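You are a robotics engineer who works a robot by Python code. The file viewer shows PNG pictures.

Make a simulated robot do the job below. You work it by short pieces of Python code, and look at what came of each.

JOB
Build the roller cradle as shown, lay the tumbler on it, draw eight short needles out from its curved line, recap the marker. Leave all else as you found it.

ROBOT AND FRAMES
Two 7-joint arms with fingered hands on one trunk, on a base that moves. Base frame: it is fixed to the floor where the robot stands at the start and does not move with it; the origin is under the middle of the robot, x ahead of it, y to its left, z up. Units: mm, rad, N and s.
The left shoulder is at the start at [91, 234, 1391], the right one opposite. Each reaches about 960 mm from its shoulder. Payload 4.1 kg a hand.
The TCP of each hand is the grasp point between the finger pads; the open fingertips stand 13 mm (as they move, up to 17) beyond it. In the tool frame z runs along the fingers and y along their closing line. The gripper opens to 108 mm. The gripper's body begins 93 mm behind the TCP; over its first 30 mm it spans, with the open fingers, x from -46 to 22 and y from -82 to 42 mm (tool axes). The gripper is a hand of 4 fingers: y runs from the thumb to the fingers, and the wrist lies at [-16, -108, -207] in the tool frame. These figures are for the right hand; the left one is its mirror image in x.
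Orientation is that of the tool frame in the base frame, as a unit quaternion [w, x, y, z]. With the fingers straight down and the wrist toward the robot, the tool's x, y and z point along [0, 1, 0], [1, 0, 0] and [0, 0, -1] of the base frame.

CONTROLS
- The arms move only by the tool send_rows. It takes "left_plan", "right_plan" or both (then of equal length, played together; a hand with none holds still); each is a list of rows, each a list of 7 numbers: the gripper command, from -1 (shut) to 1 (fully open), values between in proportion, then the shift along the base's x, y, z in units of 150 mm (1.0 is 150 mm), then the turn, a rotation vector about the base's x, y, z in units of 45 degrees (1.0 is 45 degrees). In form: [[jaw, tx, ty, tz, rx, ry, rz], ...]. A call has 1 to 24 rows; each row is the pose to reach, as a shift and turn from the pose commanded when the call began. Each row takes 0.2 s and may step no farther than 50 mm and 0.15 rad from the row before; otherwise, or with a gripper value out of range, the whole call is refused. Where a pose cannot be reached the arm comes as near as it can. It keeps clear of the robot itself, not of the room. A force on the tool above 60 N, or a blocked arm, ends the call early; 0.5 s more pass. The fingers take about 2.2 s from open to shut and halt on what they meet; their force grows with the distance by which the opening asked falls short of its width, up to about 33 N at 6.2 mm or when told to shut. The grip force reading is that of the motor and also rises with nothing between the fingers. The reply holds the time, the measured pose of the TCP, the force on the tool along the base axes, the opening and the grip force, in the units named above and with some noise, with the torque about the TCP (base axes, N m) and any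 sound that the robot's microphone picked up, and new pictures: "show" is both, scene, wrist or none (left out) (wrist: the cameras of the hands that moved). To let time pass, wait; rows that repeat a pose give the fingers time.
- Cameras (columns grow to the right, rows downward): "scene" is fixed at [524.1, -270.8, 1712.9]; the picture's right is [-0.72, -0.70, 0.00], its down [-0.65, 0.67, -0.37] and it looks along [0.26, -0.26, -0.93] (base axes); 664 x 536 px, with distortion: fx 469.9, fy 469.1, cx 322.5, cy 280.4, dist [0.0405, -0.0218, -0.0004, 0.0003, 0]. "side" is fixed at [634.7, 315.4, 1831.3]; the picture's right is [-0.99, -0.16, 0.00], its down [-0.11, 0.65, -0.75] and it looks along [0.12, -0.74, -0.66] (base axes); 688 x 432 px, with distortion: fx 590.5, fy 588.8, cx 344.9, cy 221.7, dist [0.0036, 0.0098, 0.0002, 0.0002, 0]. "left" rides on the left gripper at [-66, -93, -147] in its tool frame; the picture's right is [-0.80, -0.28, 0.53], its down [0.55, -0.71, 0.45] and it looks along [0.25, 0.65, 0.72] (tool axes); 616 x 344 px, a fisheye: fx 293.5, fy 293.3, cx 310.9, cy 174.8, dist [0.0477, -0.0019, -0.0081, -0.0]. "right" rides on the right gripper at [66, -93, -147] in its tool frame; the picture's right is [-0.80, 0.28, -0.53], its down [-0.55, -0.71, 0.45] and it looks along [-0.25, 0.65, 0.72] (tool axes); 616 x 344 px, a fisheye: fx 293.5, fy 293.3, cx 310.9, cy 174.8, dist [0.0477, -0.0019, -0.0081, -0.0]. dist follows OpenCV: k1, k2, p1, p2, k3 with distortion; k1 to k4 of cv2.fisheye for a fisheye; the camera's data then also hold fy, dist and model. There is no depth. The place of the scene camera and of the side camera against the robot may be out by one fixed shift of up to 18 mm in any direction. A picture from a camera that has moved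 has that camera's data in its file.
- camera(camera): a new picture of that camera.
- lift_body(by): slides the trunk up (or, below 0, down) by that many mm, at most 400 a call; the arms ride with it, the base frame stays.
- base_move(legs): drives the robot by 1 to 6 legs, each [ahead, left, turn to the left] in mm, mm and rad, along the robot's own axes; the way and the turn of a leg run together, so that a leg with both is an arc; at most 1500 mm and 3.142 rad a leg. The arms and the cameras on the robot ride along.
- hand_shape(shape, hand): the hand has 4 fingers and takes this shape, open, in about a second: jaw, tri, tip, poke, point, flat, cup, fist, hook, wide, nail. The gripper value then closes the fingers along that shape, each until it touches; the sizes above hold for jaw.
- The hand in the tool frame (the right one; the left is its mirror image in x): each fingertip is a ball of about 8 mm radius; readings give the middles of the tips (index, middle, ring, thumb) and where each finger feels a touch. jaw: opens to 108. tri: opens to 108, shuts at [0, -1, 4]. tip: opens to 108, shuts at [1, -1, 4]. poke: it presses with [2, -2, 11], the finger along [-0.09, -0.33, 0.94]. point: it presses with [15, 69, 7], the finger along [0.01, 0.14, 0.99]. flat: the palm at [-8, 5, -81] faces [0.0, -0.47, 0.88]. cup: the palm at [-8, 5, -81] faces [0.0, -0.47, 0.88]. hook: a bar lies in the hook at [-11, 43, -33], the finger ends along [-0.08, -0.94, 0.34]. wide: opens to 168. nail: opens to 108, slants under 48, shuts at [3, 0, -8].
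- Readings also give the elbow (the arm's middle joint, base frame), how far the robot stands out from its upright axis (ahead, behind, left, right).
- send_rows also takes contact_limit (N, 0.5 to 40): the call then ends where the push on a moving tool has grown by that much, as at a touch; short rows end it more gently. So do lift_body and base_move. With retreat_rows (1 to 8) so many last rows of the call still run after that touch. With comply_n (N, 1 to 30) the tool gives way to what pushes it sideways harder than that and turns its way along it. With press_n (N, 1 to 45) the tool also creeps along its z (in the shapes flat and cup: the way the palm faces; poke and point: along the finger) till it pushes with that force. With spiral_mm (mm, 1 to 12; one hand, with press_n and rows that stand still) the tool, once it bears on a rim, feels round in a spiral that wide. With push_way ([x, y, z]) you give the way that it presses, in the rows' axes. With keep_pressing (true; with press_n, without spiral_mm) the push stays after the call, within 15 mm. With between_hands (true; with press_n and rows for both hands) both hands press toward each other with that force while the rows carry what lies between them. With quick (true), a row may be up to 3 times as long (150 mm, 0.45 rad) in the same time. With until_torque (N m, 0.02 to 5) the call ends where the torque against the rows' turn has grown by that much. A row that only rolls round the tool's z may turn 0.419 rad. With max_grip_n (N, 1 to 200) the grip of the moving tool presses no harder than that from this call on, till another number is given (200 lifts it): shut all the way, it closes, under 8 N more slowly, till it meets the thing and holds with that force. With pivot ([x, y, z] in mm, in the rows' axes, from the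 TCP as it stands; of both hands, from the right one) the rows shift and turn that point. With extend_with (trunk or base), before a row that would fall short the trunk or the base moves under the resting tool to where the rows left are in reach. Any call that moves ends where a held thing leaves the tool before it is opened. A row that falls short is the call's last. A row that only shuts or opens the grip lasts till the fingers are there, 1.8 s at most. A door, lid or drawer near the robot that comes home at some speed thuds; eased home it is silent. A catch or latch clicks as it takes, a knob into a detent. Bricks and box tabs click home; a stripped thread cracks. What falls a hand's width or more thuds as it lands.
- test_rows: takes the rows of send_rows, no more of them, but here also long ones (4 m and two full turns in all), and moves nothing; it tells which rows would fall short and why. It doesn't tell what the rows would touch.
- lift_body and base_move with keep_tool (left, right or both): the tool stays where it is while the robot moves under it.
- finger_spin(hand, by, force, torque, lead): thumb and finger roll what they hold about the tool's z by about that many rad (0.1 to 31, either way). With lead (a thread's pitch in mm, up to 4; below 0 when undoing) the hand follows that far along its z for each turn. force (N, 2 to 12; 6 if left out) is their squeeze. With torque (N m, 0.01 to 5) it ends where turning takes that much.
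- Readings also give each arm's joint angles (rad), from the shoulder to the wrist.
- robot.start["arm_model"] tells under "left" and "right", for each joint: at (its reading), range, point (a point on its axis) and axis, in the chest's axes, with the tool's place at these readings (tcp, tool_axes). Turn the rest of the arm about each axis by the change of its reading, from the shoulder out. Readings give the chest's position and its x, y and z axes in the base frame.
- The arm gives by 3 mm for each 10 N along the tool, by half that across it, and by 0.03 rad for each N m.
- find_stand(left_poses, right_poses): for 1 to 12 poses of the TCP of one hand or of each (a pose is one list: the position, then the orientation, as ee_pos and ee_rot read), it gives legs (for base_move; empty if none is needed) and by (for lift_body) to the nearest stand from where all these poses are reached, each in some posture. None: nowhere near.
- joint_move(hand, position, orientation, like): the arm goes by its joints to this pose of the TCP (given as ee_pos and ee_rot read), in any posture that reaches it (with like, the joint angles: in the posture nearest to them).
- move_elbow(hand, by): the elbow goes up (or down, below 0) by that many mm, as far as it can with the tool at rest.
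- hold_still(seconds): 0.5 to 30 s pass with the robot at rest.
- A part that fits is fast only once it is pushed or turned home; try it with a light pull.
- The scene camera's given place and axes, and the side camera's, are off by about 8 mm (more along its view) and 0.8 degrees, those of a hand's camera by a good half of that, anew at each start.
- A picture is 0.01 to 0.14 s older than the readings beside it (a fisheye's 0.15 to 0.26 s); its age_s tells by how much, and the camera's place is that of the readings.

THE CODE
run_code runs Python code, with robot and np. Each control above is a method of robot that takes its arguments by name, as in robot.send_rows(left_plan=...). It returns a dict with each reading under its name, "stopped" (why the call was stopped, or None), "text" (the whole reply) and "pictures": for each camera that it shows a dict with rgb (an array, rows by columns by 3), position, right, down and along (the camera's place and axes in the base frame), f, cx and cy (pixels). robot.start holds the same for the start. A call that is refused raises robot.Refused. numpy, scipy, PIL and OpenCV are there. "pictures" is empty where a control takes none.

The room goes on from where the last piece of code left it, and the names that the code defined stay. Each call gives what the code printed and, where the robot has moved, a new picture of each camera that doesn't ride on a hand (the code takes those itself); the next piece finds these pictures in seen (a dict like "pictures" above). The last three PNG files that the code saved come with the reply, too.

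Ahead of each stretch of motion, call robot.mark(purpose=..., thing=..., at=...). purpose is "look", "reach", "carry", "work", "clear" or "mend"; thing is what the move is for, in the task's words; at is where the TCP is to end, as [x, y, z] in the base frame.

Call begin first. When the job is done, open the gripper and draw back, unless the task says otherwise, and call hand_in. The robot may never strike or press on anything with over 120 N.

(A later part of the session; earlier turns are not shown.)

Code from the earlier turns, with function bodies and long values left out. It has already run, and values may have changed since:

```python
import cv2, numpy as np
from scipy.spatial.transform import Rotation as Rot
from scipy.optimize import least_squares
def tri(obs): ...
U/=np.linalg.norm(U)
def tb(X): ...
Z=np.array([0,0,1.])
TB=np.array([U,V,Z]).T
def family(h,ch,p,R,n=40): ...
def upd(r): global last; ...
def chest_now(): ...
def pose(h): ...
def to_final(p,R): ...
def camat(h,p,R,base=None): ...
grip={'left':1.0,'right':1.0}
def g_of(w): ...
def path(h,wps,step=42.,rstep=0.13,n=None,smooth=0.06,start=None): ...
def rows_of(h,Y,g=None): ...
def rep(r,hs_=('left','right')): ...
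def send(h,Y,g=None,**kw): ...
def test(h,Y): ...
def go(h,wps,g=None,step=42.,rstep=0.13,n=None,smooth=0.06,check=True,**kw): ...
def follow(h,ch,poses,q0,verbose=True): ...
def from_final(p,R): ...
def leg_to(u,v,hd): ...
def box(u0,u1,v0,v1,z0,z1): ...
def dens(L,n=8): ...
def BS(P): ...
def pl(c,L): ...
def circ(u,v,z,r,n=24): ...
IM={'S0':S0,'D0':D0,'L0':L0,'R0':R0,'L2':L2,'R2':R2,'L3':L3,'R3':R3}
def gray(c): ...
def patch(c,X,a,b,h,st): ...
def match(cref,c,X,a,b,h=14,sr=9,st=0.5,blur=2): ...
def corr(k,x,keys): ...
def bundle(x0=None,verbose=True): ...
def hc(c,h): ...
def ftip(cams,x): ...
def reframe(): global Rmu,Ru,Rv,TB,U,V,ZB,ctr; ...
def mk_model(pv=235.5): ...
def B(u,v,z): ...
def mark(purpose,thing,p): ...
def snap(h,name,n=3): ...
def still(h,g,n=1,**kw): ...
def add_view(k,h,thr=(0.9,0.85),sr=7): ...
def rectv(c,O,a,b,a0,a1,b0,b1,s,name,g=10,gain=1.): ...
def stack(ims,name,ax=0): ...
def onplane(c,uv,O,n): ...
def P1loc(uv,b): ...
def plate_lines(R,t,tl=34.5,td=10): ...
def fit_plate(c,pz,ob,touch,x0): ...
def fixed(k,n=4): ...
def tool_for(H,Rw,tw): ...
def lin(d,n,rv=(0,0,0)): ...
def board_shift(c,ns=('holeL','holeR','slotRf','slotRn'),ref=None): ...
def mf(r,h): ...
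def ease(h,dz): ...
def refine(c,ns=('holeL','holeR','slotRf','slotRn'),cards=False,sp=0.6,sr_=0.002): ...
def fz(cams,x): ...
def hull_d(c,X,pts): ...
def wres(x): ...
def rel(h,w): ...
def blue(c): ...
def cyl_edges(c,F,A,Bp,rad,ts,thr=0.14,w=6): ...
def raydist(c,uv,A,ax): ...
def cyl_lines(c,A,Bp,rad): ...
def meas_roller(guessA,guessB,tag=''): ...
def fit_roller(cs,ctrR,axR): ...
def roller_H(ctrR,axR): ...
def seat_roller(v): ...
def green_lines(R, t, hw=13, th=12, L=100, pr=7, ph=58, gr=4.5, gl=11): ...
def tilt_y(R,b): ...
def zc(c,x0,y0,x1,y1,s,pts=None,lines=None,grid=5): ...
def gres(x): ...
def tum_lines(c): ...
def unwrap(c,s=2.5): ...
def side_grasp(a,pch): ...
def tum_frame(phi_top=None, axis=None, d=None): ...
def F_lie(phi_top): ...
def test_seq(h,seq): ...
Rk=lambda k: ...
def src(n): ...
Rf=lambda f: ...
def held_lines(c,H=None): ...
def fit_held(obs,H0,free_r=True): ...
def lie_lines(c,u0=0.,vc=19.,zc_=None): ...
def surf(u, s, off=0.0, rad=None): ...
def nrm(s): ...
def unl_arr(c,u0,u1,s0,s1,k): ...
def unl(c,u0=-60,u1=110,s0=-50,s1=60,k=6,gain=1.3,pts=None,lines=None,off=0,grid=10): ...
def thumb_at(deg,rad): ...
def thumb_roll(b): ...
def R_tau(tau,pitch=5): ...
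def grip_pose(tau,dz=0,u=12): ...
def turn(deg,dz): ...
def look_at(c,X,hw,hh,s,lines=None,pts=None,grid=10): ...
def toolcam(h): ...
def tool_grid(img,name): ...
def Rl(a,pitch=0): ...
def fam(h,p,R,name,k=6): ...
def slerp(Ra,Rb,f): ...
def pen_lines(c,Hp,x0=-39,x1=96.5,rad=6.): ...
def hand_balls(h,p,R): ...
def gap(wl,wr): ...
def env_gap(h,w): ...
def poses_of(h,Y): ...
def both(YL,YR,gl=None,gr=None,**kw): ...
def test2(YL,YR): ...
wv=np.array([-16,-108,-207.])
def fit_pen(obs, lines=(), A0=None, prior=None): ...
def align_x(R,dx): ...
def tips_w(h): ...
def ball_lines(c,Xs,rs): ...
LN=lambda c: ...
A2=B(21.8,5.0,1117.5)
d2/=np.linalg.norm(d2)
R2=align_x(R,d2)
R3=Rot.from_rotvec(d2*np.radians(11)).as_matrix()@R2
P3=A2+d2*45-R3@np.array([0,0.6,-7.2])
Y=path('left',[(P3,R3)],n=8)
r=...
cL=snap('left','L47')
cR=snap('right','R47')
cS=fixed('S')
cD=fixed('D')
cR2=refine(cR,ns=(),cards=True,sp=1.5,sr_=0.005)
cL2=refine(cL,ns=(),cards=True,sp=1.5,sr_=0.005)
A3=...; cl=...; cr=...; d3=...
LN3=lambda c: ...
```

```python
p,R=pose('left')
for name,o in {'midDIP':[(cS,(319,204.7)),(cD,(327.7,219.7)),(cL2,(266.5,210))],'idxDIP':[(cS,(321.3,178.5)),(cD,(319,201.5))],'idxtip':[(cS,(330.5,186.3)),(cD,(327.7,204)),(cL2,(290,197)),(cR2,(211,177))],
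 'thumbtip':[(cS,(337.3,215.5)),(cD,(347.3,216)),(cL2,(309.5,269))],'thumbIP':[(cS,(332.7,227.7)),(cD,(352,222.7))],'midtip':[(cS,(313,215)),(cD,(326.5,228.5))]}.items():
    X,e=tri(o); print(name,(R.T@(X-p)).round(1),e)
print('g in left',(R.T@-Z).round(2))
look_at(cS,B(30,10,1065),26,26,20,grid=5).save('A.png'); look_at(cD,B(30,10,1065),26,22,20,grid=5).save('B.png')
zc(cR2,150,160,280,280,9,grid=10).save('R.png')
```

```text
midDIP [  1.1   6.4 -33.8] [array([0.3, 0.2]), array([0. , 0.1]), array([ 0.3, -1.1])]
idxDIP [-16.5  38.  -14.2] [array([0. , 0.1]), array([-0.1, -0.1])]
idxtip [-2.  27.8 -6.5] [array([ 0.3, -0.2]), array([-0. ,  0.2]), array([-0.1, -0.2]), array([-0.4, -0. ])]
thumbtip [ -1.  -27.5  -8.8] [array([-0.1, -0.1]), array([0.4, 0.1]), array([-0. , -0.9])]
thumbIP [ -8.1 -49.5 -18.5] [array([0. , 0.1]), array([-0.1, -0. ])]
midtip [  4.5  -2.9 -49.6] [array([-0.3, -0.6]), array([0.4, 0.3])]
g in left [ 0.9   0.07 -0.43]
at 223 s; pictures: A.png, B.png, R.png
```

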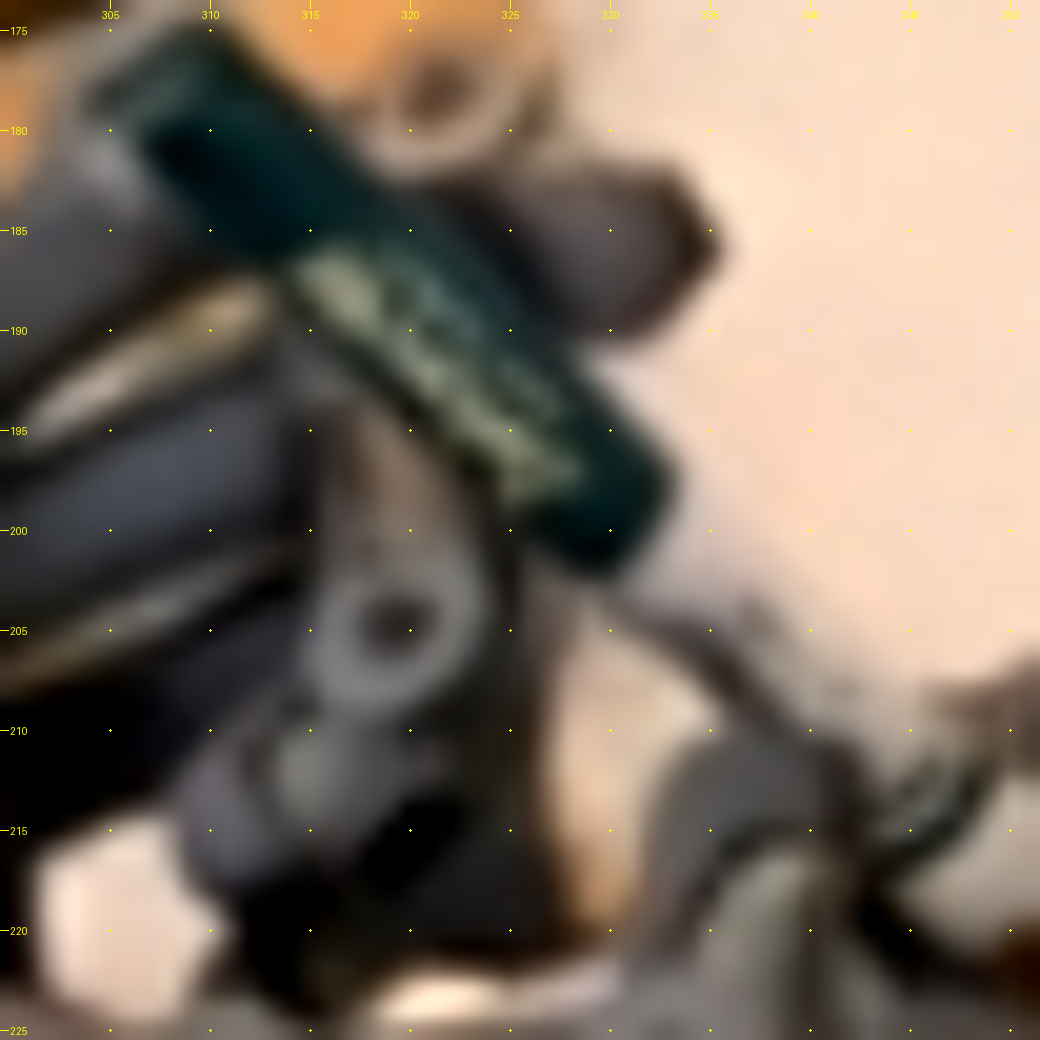

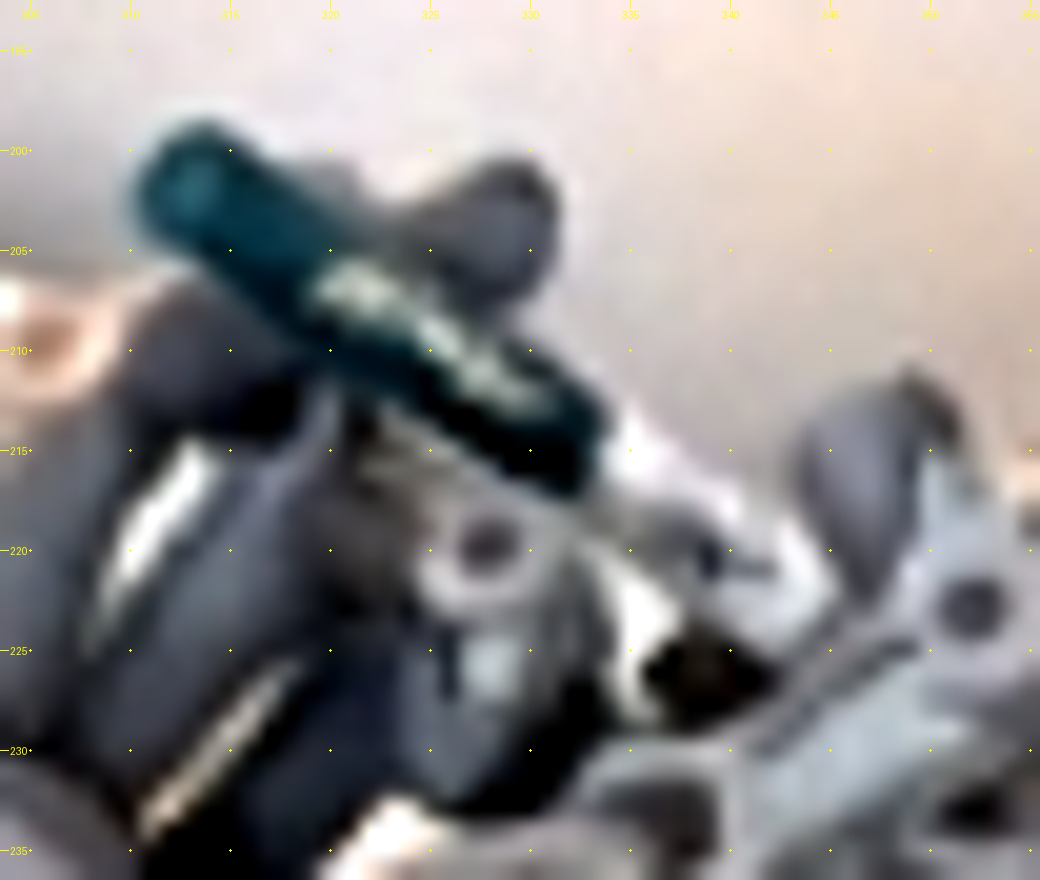

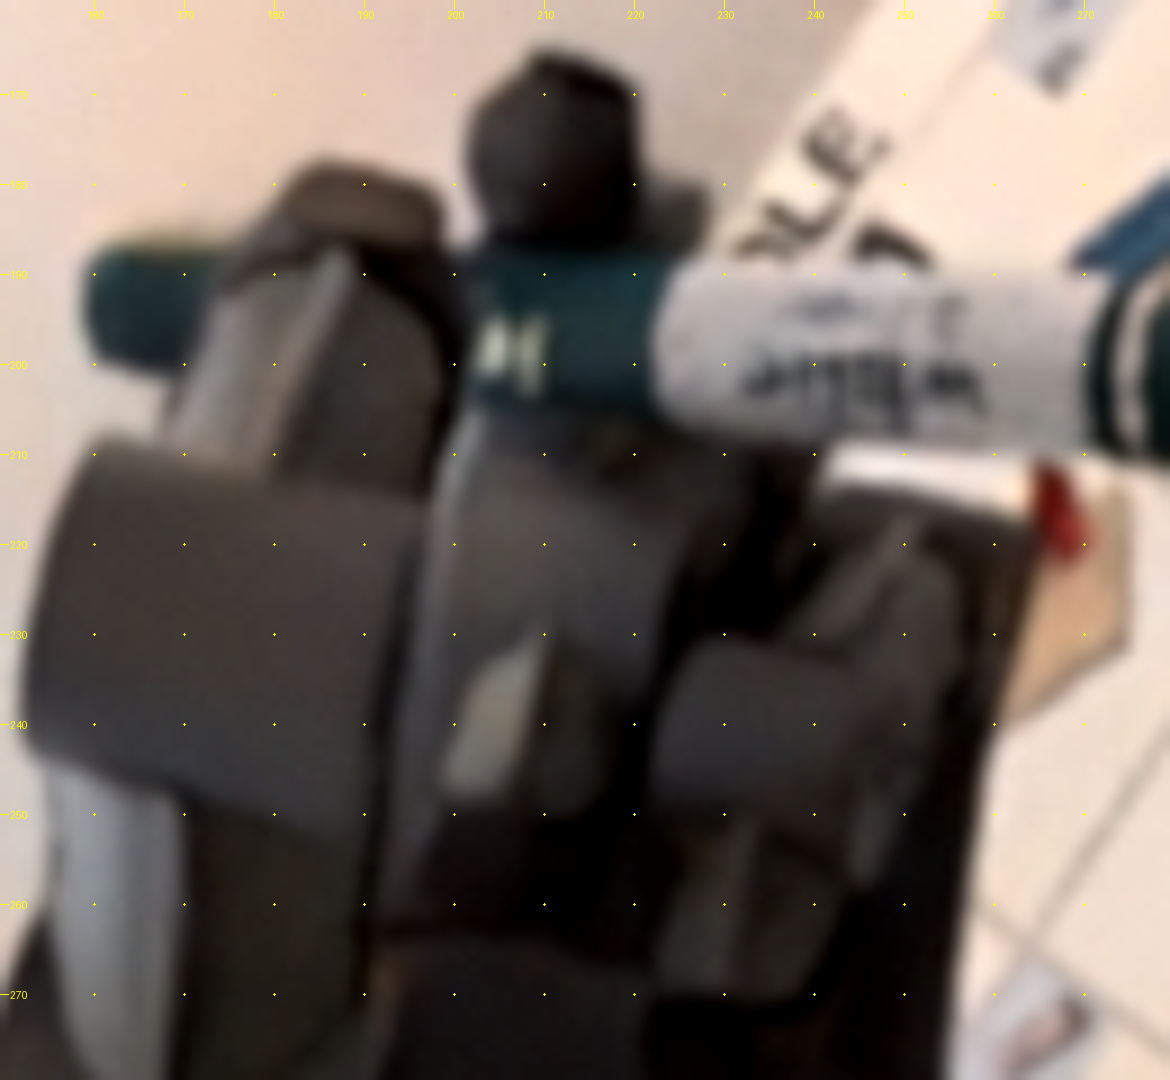

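```python
pr,Rr=pose('right')
look_at(cS,B(70,-25,1010),32,32,16,grid=5).save('A.png'); look_at(cD,B(70,-25,1010),32,24,16,grid=5).save('B.png')
zc(cR2,270,130,380,280,7,grid=10).save('R.png')
print(robot.camera(camera='right')['text'][:600])
```

```text
taken
at 223 s; pictures: A.png, B.png, R.png
```

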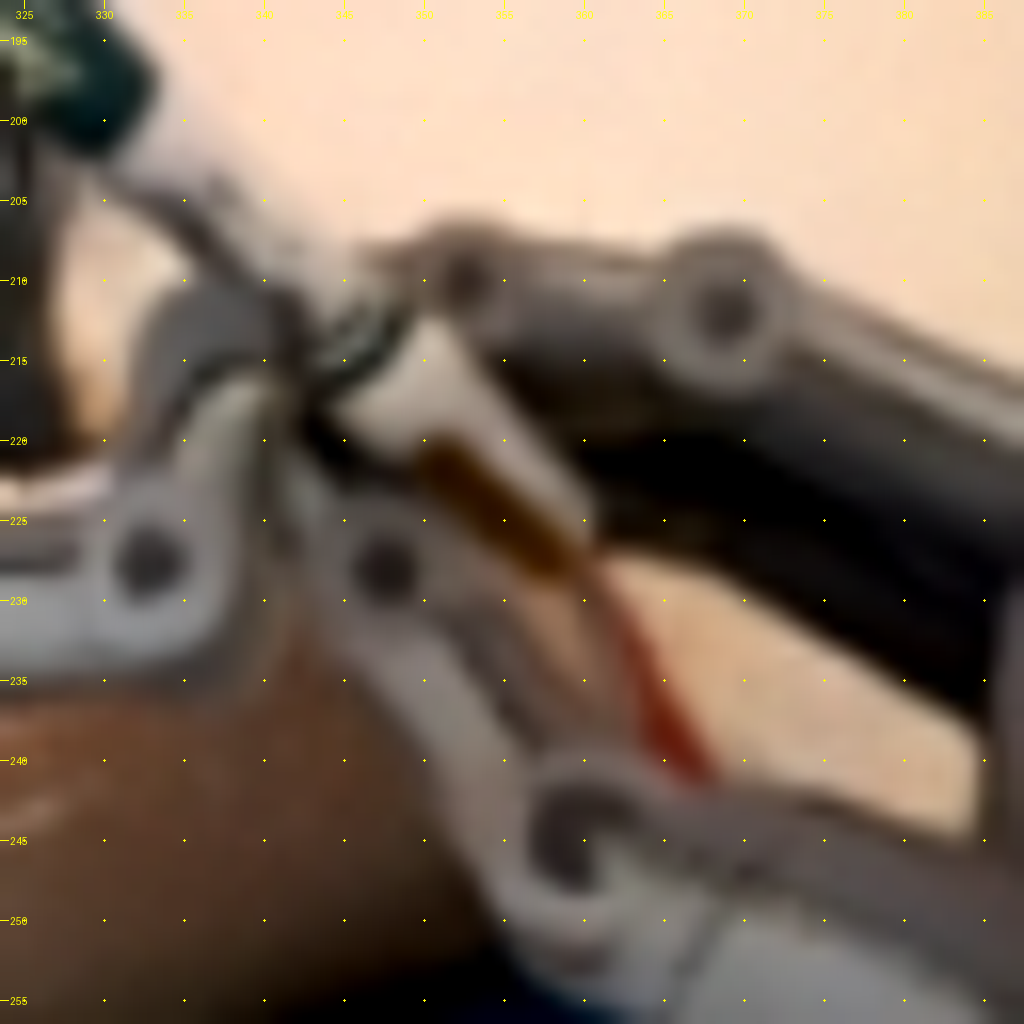

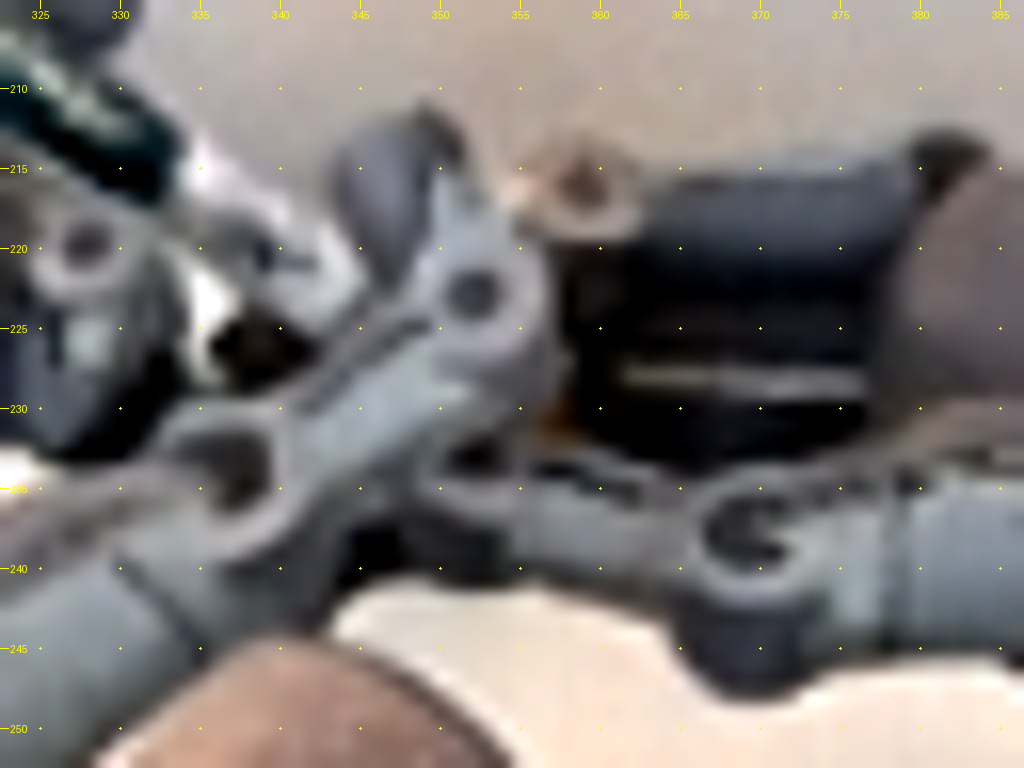

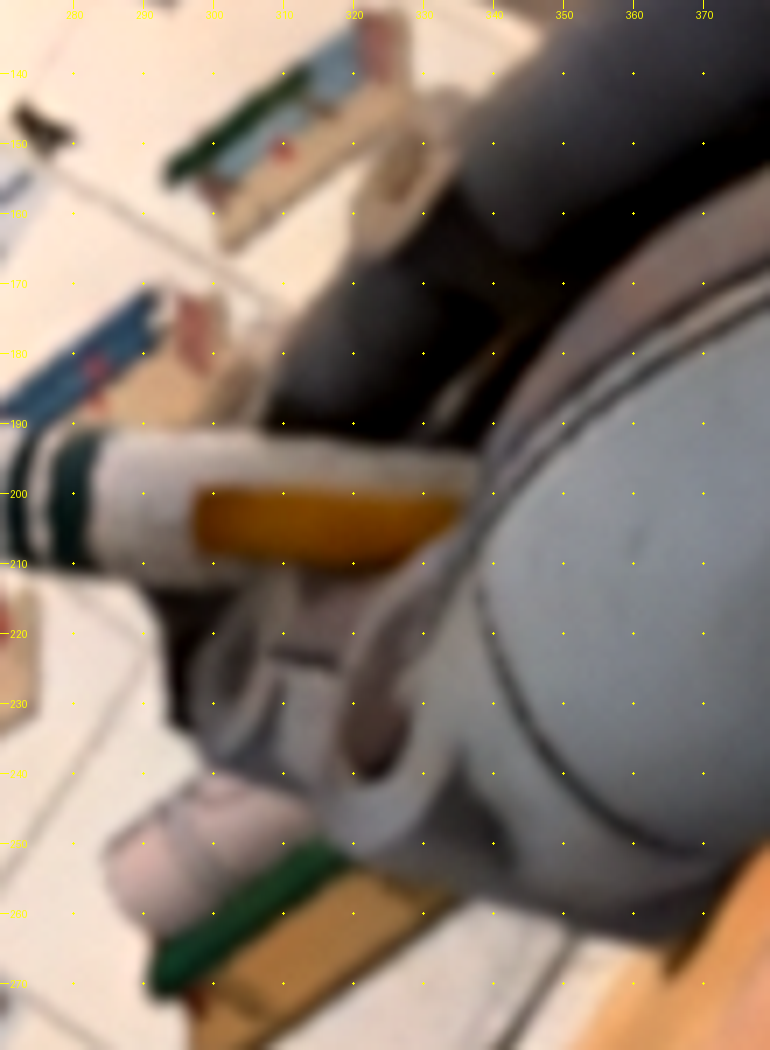

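```python
for name,o in {'idxDIP':[(cS,(352.6,209.8)),(cD,(359,216.2)),(cR2,(302.5,186))],'idxPIP':[(cS,(368.7,211.7)),(cD,(381.5,214.5)),(cR2,(327,153))],
 'thIP':[(cS,(347.6,228.1)),(cD,(352.3,233)),(cR2,(302.5,224))],'thMCP':[(cS,(359.3,244.7)),(cD,(369.3,237.7)),(cR2,(323,233))]}.items():
    X,e=tri(o); print(name,(Rr.T@(X-pr)).round(1),e)
```

```text
idxDIP [ 28.9  10.1 -21. ] [array([5.3, 4. ]), array([-5.4,  2.6]), array([ -7.5, -10.2])]
idxPIP [ 37.4   9.8 -56.4] [array([ 8.4, 10. ]), array([-10.3,   0.9]), array([-10.8, -16.8])]
thIP [ 12.  -13.7 -16.7] [array([ 0.3, -0.1]), array([-0.1, -0.1]), array([-0.1,  1.1])]
thMCP [ 14.5 -31.6 -49. ] [array([0.2, 0.2]), array([-0.2,  0.1]), array([-0.3, -0.6])]
at 223 s; pictures: none, as the robot has not moved
```

```python
for name,o in {'idxDIP':[(cS,(352.6,209.8)),(cR2,(302.5,186))],'idxPIP':[(cS,(368.7,211.7)),(cD,(359,216.2)),(cR2,(327,153))]}.items():
    X,e=tri(o); print(name,(Rr.T@(X-pr)).round(1),e)
def seg_line_dist(P0,d,a,b):
    ts=np.linspace(0,1,25)[:,None]; X=a+(b-a)*ts-P0; Q=X-np.outer(X@d,d); n=np.linalg.norm(Q,axis=1); i=n.argmin(); return n[i],ts[i,0],-Q[i]/n[i],X[i]@d
Ar=Rr.T@(A3-pr); dr=Rr.T@d3; gr_=Rr.T@-Z; gp=gr_-dr*(gr_@dr); print('d',dr.round(2),'gperp',(gp/np.linalg.norm(gp)).round(2))
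for nm,a,b in [('idx',(9.1,7,4.5),(9,17,-6)),('idxmid',(9,17,-6),(9,37,-31)),('mid',(-10,3.6,2.4),(-10,15,-8)),('thumb',(2.2,-1,-.3),(1.5,-13.7,-16.7))]:
    print(nm,[np.round(x,2) for x in seg_line_dist(Ar,dr,np.array(a,float),np.array(b,float))])
```

```text
idxDIP [17.7 17.3 -7.7] [array([ 0., -0.]), array([-0. ,  0.1])]
idxPIP [ 20.   27.4 -34. ] [array([0.5, 0.1]), array([-0.2, -0.2]), array([-0.3,  1.2])]
d [-0.72  0.11 -0.68] gperp [-0.69 -0.18  0.7 ]
idx [np.float64(14.76), np.float64(0.58), array([ 0.48, -0.64, -0.6 ]), np.float64(110.54)]
idxmid [np.float64(15.62), np.float64(0.0), array([ 0.29, -0.85, -0.44]), np.float64(114.0)]
mid [np.float64(22.01), np.float64(1.0), array([ 0.58, -0.44, -0.68]), np.float64(128.88)]
thumb [np.float64(16.06), np.float64(0.42), array([ 0.57,  0.65, -0.5 ]), np.float64(117.43)]
at 223 s; pictures: none, as the robot has not moved
```

```python
SL=A3+d3*54   # where it rests on the left finger
hz=np.cross(d3,Z); hz/=np.linalg.norm(hz); hz*=np.sign(hz@U)
def d_lean(deg):
    e=d3-Z*(d3@Z); e/=np.linalg.norm(e); a=np.radians(deg); return e*np.sin(a)-Z*np.cos(a)
def R_rel(dw,psi,theta,gam=0.):
    gp=-Z-dw*(-Z@dw); gp/=np.linalg.norm(gp); t=np.radians(theta); ps=np.radians(psi)
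    y=gp*np.cos(t)+hz*np.sin(t); e2=gp*np.sin(t)-hz*np.cos(t)
    x=-dw*np.cos(ps)-e2*np.sin(ps); z=-dw*np.sin(ps)+e2*np.cos(ps); Rm_=np.array([x,y,z]).T
    return Rot.from_rotvec(e2*gam).as_matrix()@Rm_
print('now lean',np.degrees(np.arccos(-d3@Z)),'check',Rot.from_matrix(R_rel(d3,43.5,100,0.11)@Rr.T).as_rotvec().round(3),Rot.from_matrix(R_rel(d3,43.5,100,-0.11)@Rr.T).as_rotvec().round(3),np.linalg.det(R_rel(d3,43.5,100)))
dw=d_lean(54); C=SL+dw*56
for psi in (60,75,90):
  for th in (45,28):
    Rq=R_rel(dw,psi,th); Pq=C-Rq@np.array([12,0,2.])
    print(psi,th,(TB.T@Rq[:,2]).round(2),(TB.T@Rq[:,1]).round(2),tb(Pq+Rq@wv).round(),round(np.linalg.norm(Rot.from_matrix(Rq@Rr.T).as_rotvec()),2),end=' ')
    test('right',path('right',[(Pq,Rq)],n=16))
```

```text
now lean 41.81188861300372 check [0.007 0.001 0.003] [-0.155 -0.034  0.148] 0.9999999999999998
60 45 [-0.9   0.37  0.22] [ 0.18  0.8  -0.57] [ 228. -192. 1022.] 0.95 test: every row is in reach
60 28 [-0.91  0.25  0.32] [-0.06  0.7  -0.71] [ 256. -163. 1022.] 1.24 test: every row is in reach
75 45 [-0.77  0.48  0.42] [ 0.18  0.8  -0.57] [ 195. -212.  983.] 0.98 test: every row is in reach
75 28 [-0.78  0.42  0.47] [-0.06  0.7  -0.71] [ 221. -195.  993.] 1.26 test: every row is in reach
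90 45 [-0.59  0.56  0.59] [ 0.18  0.8  -0.57] [ 151. -225.  952.] 1.08 test: every row is in reach
90 28 [-0.59  0.56  0.59] [-0.06  0.7  -0.71] [ 176. -220.  972.] 1.33 test: every row is in reach
at 223 s; pictures: scene, side
```

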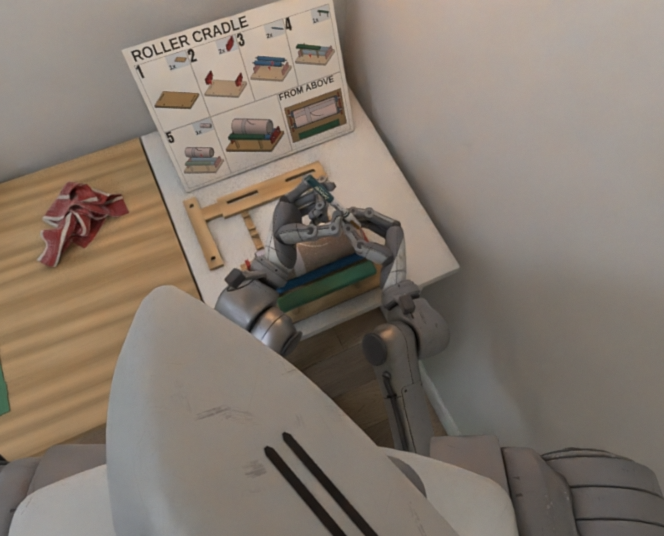

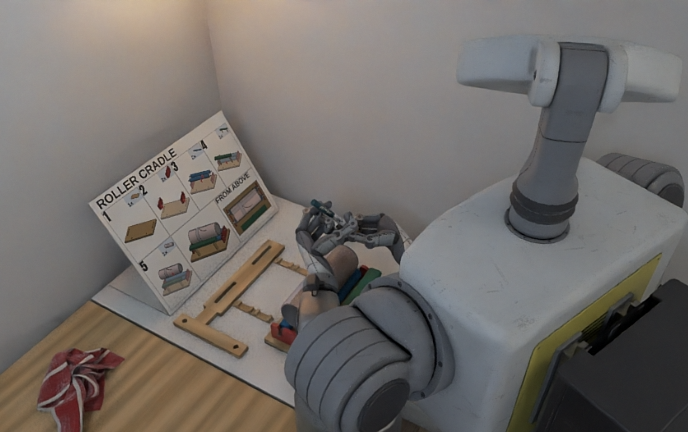

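```python
from scipy.optimize import minimize
def caps(w=None):
    A=lambda *a:np.array(a,float)
    if w is None:
        return [('I',A(9.1,7,4.5),A(9,17.3,-7.7),8.3),('I2',A(9,17.3,-7.7),A(9,28,-34),8.5),('M',A(-10,3.6,2.4),A(-10,16,-9),8.3),('T',A(2.2,-1,-.3),A(1.5,-13.7,-16.7),9.3),('T2',A(1.5,-13.7,-16.7),A(2,-31.6,-49),9.3)]
    y=w/2+8
    return [('I',A(9.1,y,4.2),A(9,y+10,-8),8.),('I2',A(9,y+10,-8),A(9,y+19,-34),8.5),('M',A(-10,y,4.2),A(-10,y+11,-8),8.),('T',A(.5,-y,3),A(0,-y-12,-14),8.5),('T2',A(0,-y-12,-14),A(1,-y-28,-47),9.3),('R',A(-28,y,0),A(-28,y+10,-12),8.)]
def seat(Rq,dw,x0,w=None):
    d=Rq.T@dw; g=Rq.T@-Z; g=g-d*(g@d); g/=np.linalg.norm(g); h=np.cross(d,g); x=x0-d*(x0@d); K=caps(w)
    for it in range(500):
        x=x+g*0.06
        for k in range(4):
            for nm,a,b,rr in K:
                n,t,e,s=seg_line_dist(x,d,a,b)
                if n<rr+6: x=x+e*(rr+6-n)
    con=[]
    for nm,a,b,rr in K:
        n,t,e,s=seg_line_dist(x,d,a,b)
        if n<rr+6.15: con.append((nm,round(t,2),round(np.degrees(np.arctan2(e@h,-e@g))),round(s,1)))
    return x,con
x=Ar+dr*110; plan=[]
for lean,psi,th,gam,w in [(41.8,43.5,100,.11,None),(48,53,95,.09,None),(54,62,90,.07,None),(54,68,75,.03,None),(54,74,60,0,None),(54,80,48,0,None),(54,80,48,0,5),(54,80,48,0,9),(54,80,36,0,9),(54,80,28,0,9),(54,80,28,0,12.5),(54,80,28,0,16)]:
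    dq=d_lean(lean); Rq=R_rel(dq,psi,th,gam); x,con=seat(Rq,dq,x,w); plan.append((lean,psi,th,w,dq,Rq,x.copy(),con)); print(lean,psi,th,w,x.round(1),con)
```

```text
41.8 43.5 100 None [ 12.8   3.2 -12.9] [('I', np.float64(0.54), -53, np.float64(-3.7)), ('T', np.float64(0.42), 30, np.float64(2.8))]
48 53 95 None [ 14.7   2.2 -10.9] [('I', np.float64(0.33), -43, np.float64(-4.8)), ('T', np.float64(0.38), 28, np.float64(3.5))]
54 62 90 None [16.3  0.7 -8.6] [('I', np.float64(0.04), -31, np.float64(-7.3)), ('T', np.float64(0.38), 26, np.float64(4.4))]
54 68 75 None [17.3 -0.8 -7. ] [('I', np.float64(0.0), -19, np.float64(-7.4)), ('T', np.float64(0.42), 37, np.float64(5.7))]
54 74 60 None [17.8 -2.1 -5.1] [('I', np.float64(0.0), -10, np.float64(-6.8)), ('T', np.float64(0.46), 48, np.float64(7.0))]
54 80 48 None [18.9 -2.1 -3.3] [('I', np.float64(0.0), 2, np.float64(-6.0))]
54 80 48 5 [12.1 -2.9 -2.1] [('I', np.float64(0.0), -31, np.float64(-5.7)), ('T', np.float64(0.0), 74, np.float64(-3.0))]
54 80 48 9 [ 9.2 -1.5 -1.6] [('I', np.float64(0.0), -43, np.float64(-5.7)), ('T', np.float64(0.0), 92, np.float64(-3.0))]
54 80 36 9 [ 9.2 -1.5 -1.6] [('I', np.float64(0.0), -31, np.float64(-5.7)), ('T', np.float64(0.0), 104, np.float64(-3.0))]
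54 80 28 9 [ 9.2 -1.5 -1.6] [('I', np.float64(0.0), -23, np.float64(-5.7)), ('T', np.float64(0.0), 112, np.float64(-3.0))]
54 80 28 12.5 [-1.2  3.9  0.2] [('I', np.float64(0.0), -70, np.float64(-5.7)), ('M', np.float64(0.0), 14, np.float64(-2.4))]
54 80 28 16 [-1.2  5.6  0.2] [('I', np.float64(0.0), -70, np.float64(-5.7)), ('M', np.float64(0.0), 14, np.float64(-2.4))]
at 223 s; pictures: none, as the robot has not moved
```

```python
def plan_seq(states,x,SLp,P0,R0,d0):
    out=[]; Pp,Rp,dp=P0,R0,d0; cm=None
    for lean,psi,th,gam,w in states:
        dq=d_lean(lean); Rq=R_rel(dq,psi,th,gam); x,con=seat(Rq,dq,x,w); dd=Rq.T@dq
        cpt=x+dd*np.mean([c[3] for c in con])+Rq.T@(-Z-dq*(-Z@dq))/np.sin(np.radians(lean))*5
        sprev=(Pp+Rp@cpt-SLp)@dp
        Pq=SLp+dq*(sprev-cpt@dd)-Rq@x
        out.append((Pq,Rq,x.copy(),con,54+sprev)); Pp,Rp,dp=Pq,Rq,dq
    return out
def interp_states(keys,ns):
    S=[]
    for a,b,n in zip(keys[:-1],keys[1:],ns):
        for f in np.arange(1,n+1)/n: S.append(tuple(a[i]+(b[i]-a[i])*f for i in range(4))+(b[4] if a[4] is None or b[4] is None else a[4]+(b[4]-a[4])*f,))
    return S
k0=(41.8,43.5,100,.11,None)
S1=[k0,(46,48,99.5,.11,None),(51,54,98,.10,None),(53.5,59,95,.085,None),(54,63,91,.07,None),(54,66,88,.06,None)]
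pr,Rr=pose('right'); o=plan_seq(S1,Ar+dr*110,SL,pr,Rr,d3)
for q in o: print(tb(q[0]).round(1),q[2].round(1),[(c[0],c[2]) for c in q[3]],round(q[4],1))
Y=np.array([np.r_[q[0]-o[0][0],Rot.from_matrix(q[1]@o[0][1].T).as_rotvec()] for q in o[1:]]); print(Y.round(2)); o1=o
mark('mend','marker',pr+Y[-1,:3])
if test('right',Y):
    r=send('right',Y,g=-1); print(r.get('heard'),r['right_fingertips'],r['left_fingertips'])
    cL=snap('left','L48'); cR=snap('right','R48'); cS=fixed('S'); cD=fixed('D')
    dq=d_lean(54); Aq=SL-dq*54
    LN3=lambda c: cyl_lines(c,Aq,Aq+dq*135.5,6)
    stack([look_at(cS,B(45,-5,1055),42,42,10,lines=LN3(cS)),look_at(cD,B(45,-5,1055),42,42,10,lines=LN3(cD))],'B.png',1)
    zc(cR,150,140,385,290,5,lines=LN3(cR),grid=10).save('R.png'); zc(cL,190,110,380,290,5,lines=LN3(cL),grid=10).save('L.png')
```

```text
[  56.4   -3.4 1004.1] [ 12.8   3.2 -12.9] [('I', -53), ('T', 30)] 114.1
[  59.1   -5.6 1007. ] [ 13.7   2.8 -12. ] [('I', -51), ('T', 26)] 113.0
[  61.9   -7.8 1010.7] [ 14.9   2.  -10.6] [('I', -45), ('T', 24)] 111.4
[  62.7   -8.8 1012.8] [15.8  1.2 -9.4] [('I', -39), ('T', 24)] 110.0
[  62.1   -8.9 1013.6] [16.5  0.4 -8.4] [('I', -31), ('T', 27)] 108.8
[  61.5   -8.7 1014. ] [16.9 -0.2 -7.6] [('I', -31), ('T', 27)] 108.4
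[[-2.94 -1.77  2.85 -0.01 -0.01  0.01]
 [-6.06 -3.57  6.55 -0.01 -0.02  0.04]
 [-7.26 -3.96  8.72  0.03 -0.05  0.08]
 [-7.13 -3.38  9.52  0.09 -0.09  0.14]
 [-6.71 -2.86  9.89  0.15 -0.12  0.17]]
test: every row is in reach
t 224.4 stopped: None
  right tcp [  61.5   -9.3 1015.1] y [ 0.708  0.705 -0.053] z [-0.683  0.701  0.207] F [ 0.5 -0.5 -1.1] M [-0.03  0.02  0.03] w 0.0 gf 10.8 el [  71. -567.  936.] q [-0.24, 0.24, -0.42, 2.16, 0.73, -0.18, 1.16]
   ["right joints allow a turn about the tool's z of: [2.269, -6.283]"]
None [[9.3, 5.8, 4.6], [-10.9, 2.0, 3.9], [-28.3, 0.7, -0.1], [2.4, -2.9, 2.4]] [[-0.8, 24.7, -7.9], [9.0, -4.5, -50.8], [26.8, -6.9, -58.9], [0.8, -25.9, -9.2]]
at 224 s; pictures: scene, side, B.png, R.png, L.png
```

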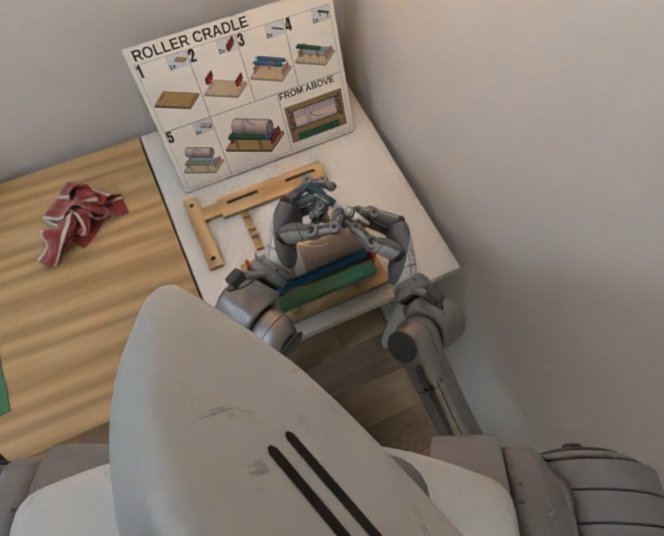

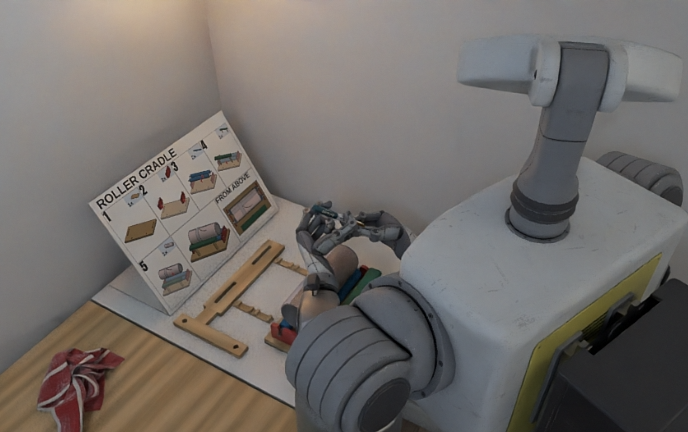

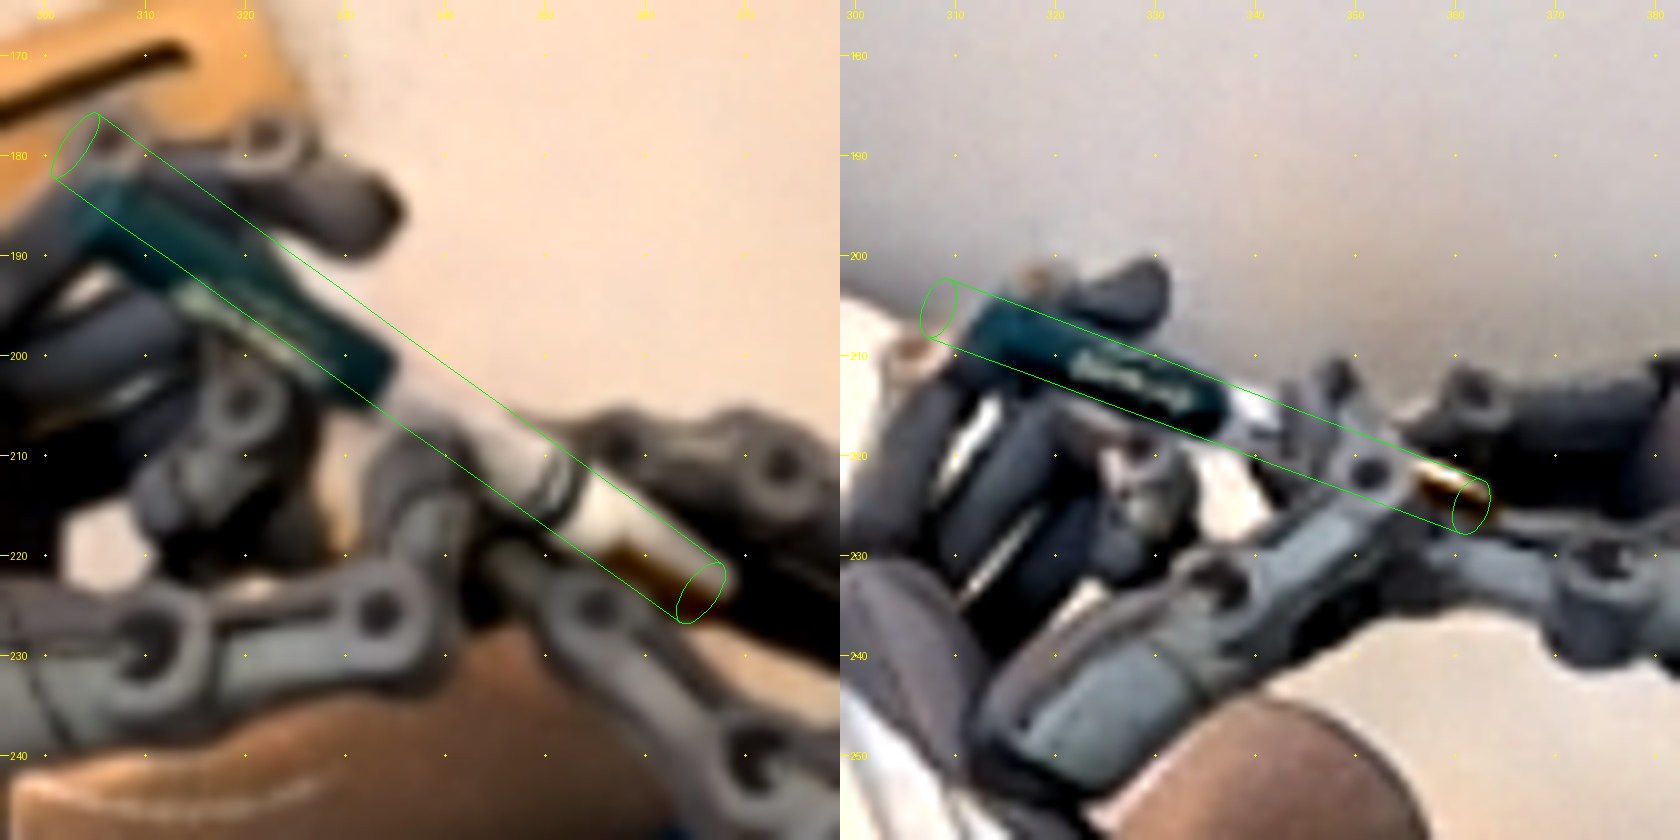

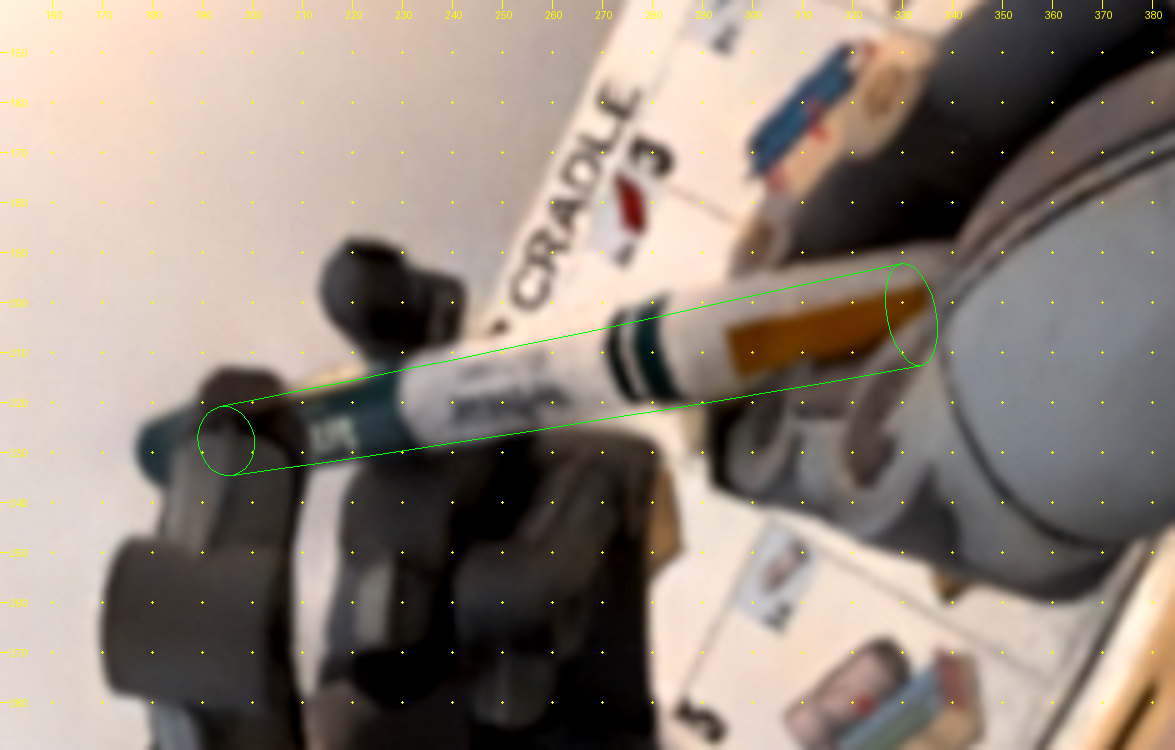

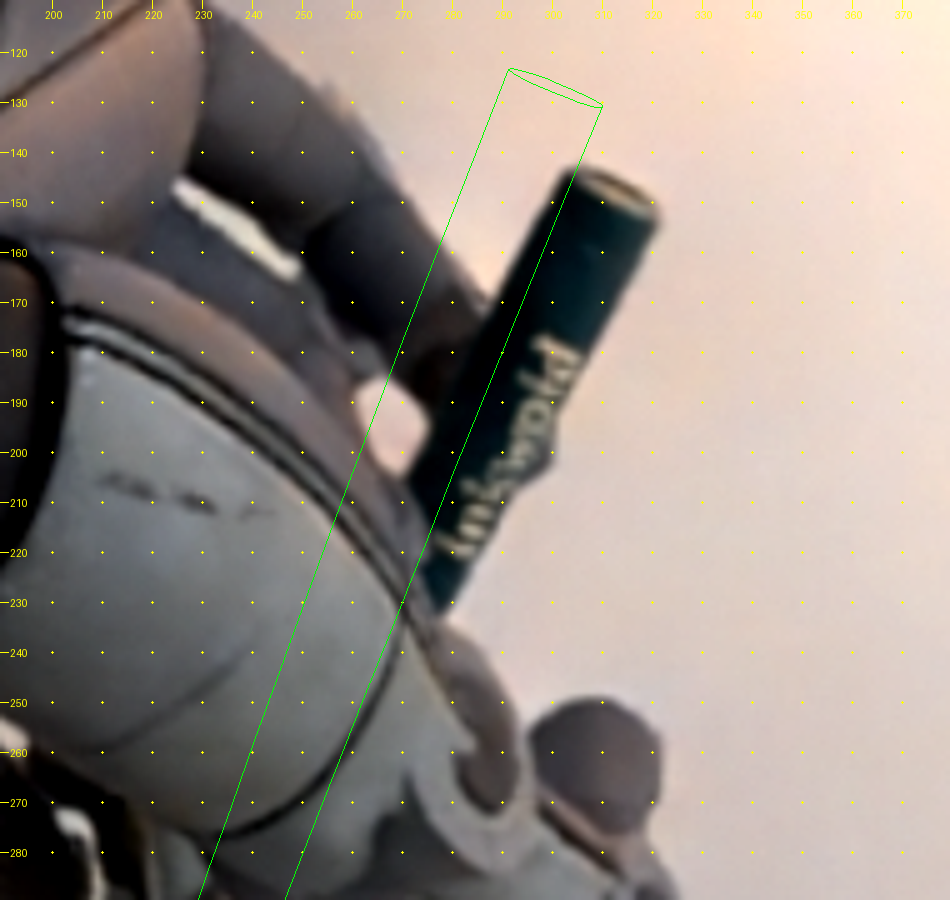

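```python
cR2=refine(cR,ns=(),cards=True,sp=1.5,sr_=0.005); cL2=refine(cL,ns=(),cards=True,sp=1.5,sr_=0.005)
A4,d4=fit_pen([(cr:=cR2,(181.5,229),0,1.2),(cl:=cL2,(312.5,148),0,.7),(cS,(305,185.3),0,.8),(cD,(313.5,207.7),0,.8),
      (cr,(232.5,221.5),58,.9),(cS,(333.2,202.5),58,.9),(cD,(336,215.5),58,.9),(cr,(281.5,210.5),98.5,1.),(cS,(352.2,213.8),98.5,1.),(cS,(366.5,223.8),135.5,1.)],[(cr,(310,204.3),.5),(cl,(297,176),.4),(cl,(277,212),.4)],(5,20,1100))
def show_pen(A,d):
    for s in (0,50,98.5,135.5): print(s,tb(A+d*s).round(1),end=' ')
    print('\nR:',end=' '); pr,Rr=pose('right')
    for s in (0,68,98.5,110,135.5): print(s,(Rr.T@(A+d*s-pr)).round(1),end=' ')
    print('\nL:',end=' '); p,R=pose('left')
    for s in (0,20,30,40,50,60,68,98.5): print(s,(R.T@(A+d*s-p)).round(1),end=' ')
    g=-Z-d*(-Z@d); g/=np.linalg.norm(g)
    print('\nd',(TB.T@d).round(3),'lean',np.degrees(np.arccos(-d@Z)).round(1),'dL',(R.T@d).round(2),'gL',(R.T@g).round(2),'dR',(Rr.T@d).round(2),'gR',(Rr.T@g).round(2))
show_pen(A4,d4)
p,R=pose('left')
for name,o in {'midDIP':[(cS,(319.5,204.7)),(cD,(328.2,219.3))],'idxtip':[(cS,(331,186)),(cD,(327.7,204.3)),(cR2,(222.5,198))],'idxDIP':[(cS,(322,178.3)),(cD,(318.3,202.5))]}.items():
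    X,e=tri(o); print(name,(R.T@(X-p)).round(1),e)
```

```text
refine 12 [ 0.9985  0.4089  1.8171 -0.0041  0.0074 -0.0058]
refine 26 [-0.0432 -2.0891 -2.4987  0.0041 -0.0013 -0.002 ]
fit [   3.375   30.953 1096.784    0.971   -0.691] res [-0.4  1.8 -0.5 -0.6  0.5 -0.2  0.4 -1.1  1.  -0.8 -0.2  0.1 -0.8 -0.3  0.4  0.1 -1.2  0.2  0.1 -0.  -0.3 -0.   1.3]
0 [   3.4   31.  1096.8] 50 [  34.6    8.7 1064.6] 98.5 [  64.9  -12.8 1033.5] 135.5 [  87.9  -29.2 1009.7] 
R: 0 [ 64.8 -17.1  84.8] 68 [33.1 -6.1 25.6] 98.5 [18.9 -1.1 -0.9] 110 [ 13.6   0.8 -10.9] 135.5 [  1.7   4.9 -33.1] 
L: 0 [-38.5  22.8 -35.8] 20 [-20.5  17.8 -28.6] 30 [-11.5  15.4 -25. ] 40 [ -2.5  12.9 -21.4] 50 [  6.5  10.4 -17.8] 60 [ 15.5   7.9 -14.3] 68 [ 22.7   5.9 -11.4] 98.5 [50.1 -1.7 -0.5] 
d [ 0.624 -0.444 -0.643] lean 50.0 dL [ 0.9  -0.25  0.36] gL [ 0.42  0.3  -0.85] dR [-0.47  0.16 -0.87] gR [-0.89 -0.07  0.46]
midDIP [ -0.8   5.3 -33.4] [array([0., 0.]), array([-0., -0.])]
idxtip [-1.1 28.8 -6.9] [array([0.1, 0. ]), array([-0.1,  0. ]), array([-0.1,  0.1])]
idxDIP [-10.7  42.8 -15.5] [array([0. , 0.1]), array([-0.1, -0.1])]
at 224 s; pictures: none, as the robot has not moved
```

```python
def set_pen(A,d,sl=55):
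    global SL,d3,hz
    SL=A+d*sl; d3=d.copy(); hz=np.cross(d3,Z); hz/=np.linalg.norm(hz); hz*=np.sign(hz@U)
def rel_state():
    pr,Rr=pose('right'); s=least_squares(lambda x:Rot.from_matrix(R_rel(d3,*x)@Rr.T).as_rotvec(),[60,80,0]); return (np.degrees(np.arccos(-d3@Z)),*s.x)
set_pen(A4,d4); st=rel_state(); print(np.round(st,2))
pr,Rr=pose('right'); x0=Rr.T@(A4+d4*108-pr); print(x0-(Rr.T@d4)*(x0@(Rr.T@d4)))
S2=[st+(None,),(50.5,st[1]+1.5,st[2],st[3],2),(51.5,66,st[2]-3,.12,5),(52.5,70,86,.08,5),(53,74,80,.05,5),(53,77,74,.03,5),(53,78,70,.02,5)]
o=plan_seq(S2,x0,SL,pr,Rr,d4)
for q in o: print(tb(q[0]).round(1),q[2].round(1),[(c[0],c[2]) for c in q[3]],round(q[4],1))
Y=np.array([np.r_[q[0]-o[0][0],Rot.from_matrix(q[1]@o[0][1].T).as_rotvec()] for q in o[1:]])
Y[:,:3]+=np.linspace(0,1,len(Y)+1)[1:,None]*(-hz*3); print(Y.round(2))
def see(n,A,d):
    global cL,cR,cS,cD
    cL=snap('left',f'L{n}'); cR=snap('right',f'R{n}'); cS=fixed('S'); cD=fixed('D')
    LN3=lambda c: cyl_lines(c,A,A+d*135.5,6); X=A+d*70
    stack([look_at(cS,X,42,42,10,lines=LN3(cS)),look_at(cD,X,42,42,10,lines=LN3(cD))],'B.png',1)
    zc(cR,150,150,385,300,5,lines=LN3(cR),grid=10).save('R.png'); zc(cL,190,110,380,290,5,lines=LN3(cL),grid=10).save('L.png')
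mark('mend','marker',pr+Y[-1,:3])
if test('right',Y):
    r=send('right',Y,g=g_of(5)); print(r.get('heard'),r['right_fingertips'],r['left_fingertips'])
    dq=d_lean(53)-hz*3/54; dq/=np.linalg.norm(dq); see(49,SL-dq*55,dq)
```

```text
[50.   61.87 93.93  0.16]
[15.13798698  0.21824463 -8.0518646 ]
[  60.6   -9.3 1014.3] [16.1  0.9 -8.5] [('I', -38), ('T', 22)] 104.3
[  65.7   -9.4 1019.3] [10.8 -2.4 -5.9] [('I', -68), ('T', 23)] 100.4
[  65.8  -11.  1020.9] [10.1 -1.9 -4.8] [('I', -72), ('T', 33)] 99.9
[  65.5  -11.5 1021.4] [10.8 -2.2 -4.1] [('I', -68), ('T', 37)] 99.6
[  64.6  -12.1 1021.6] [11.4 -2.5 -3.4] [('I', -62), ('T', 43)] 99.3
[  63.5  -12.8 1021.7] [11.8 -2.7 -2.8] [('I', -57), ('T', 48)] 99.1
[  63.   -13.4 1021.7] [11.9 -2.8 -2.6] [('I', -53), ('T', 52)] 99.1
[[-2.09 -4.3   5.05  0.01 -0.02 -0.  ]
 [-3.92 -3.46  6.59  0.03 -0.03  0.06]
 [-4.54 -2.51  7.09  0.09 -0.06  0.14]
 [-5.11 -1.06  7.34  0.18 -0.08  0.22]
 [-5.65  0.58  7.39  0.28 -0.08  0.28]
 [-6.28  1.75  7.47  0.34 -0.07  0.32]]
test: every row is in reach
t 226.1 stopped: stopped in row 6 (right hand): the arm was blocked (forearm on something outside); the commanded pose is now the measured one
  right tcp [  62.3  -15.4 1021.9] y [ 0.451  0.86  -0.24 ] z [-0.757  0.511  0.408] F [-0.2  0.7  0.3] M [ 0.01 -0.06 -0.03] w 5.6 gf 0.1 el [ 234. -546.  995.] q [-0.02, 0.67, -0.69, 2.11, 1.1, 0.15, 1.41]
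   ["right joints allow a turn about the tool's z of: [3.142, -6.283]", 'the right forearm leant on something, up to 38 N', 'stops so far: 1', 'stopped in row 6 (right hand): the arm was blocked (forearm on something outside); the commanded pose is now the measured one']
None [[8.9, 10.0, 4.4], [-9.8, 10.6, 3.1], [-27.8, 10.7, 0.4], [0.4, -10.7, 2.4]] [[-0.8, 24.7, -7.9], [9.0, -4.5, -50.8], [26.8, -6.9, -58.9], [0.8, -25.9, -9.2]]
at 226 s; pictures: scene, side, B.png, R.png, L.png
```

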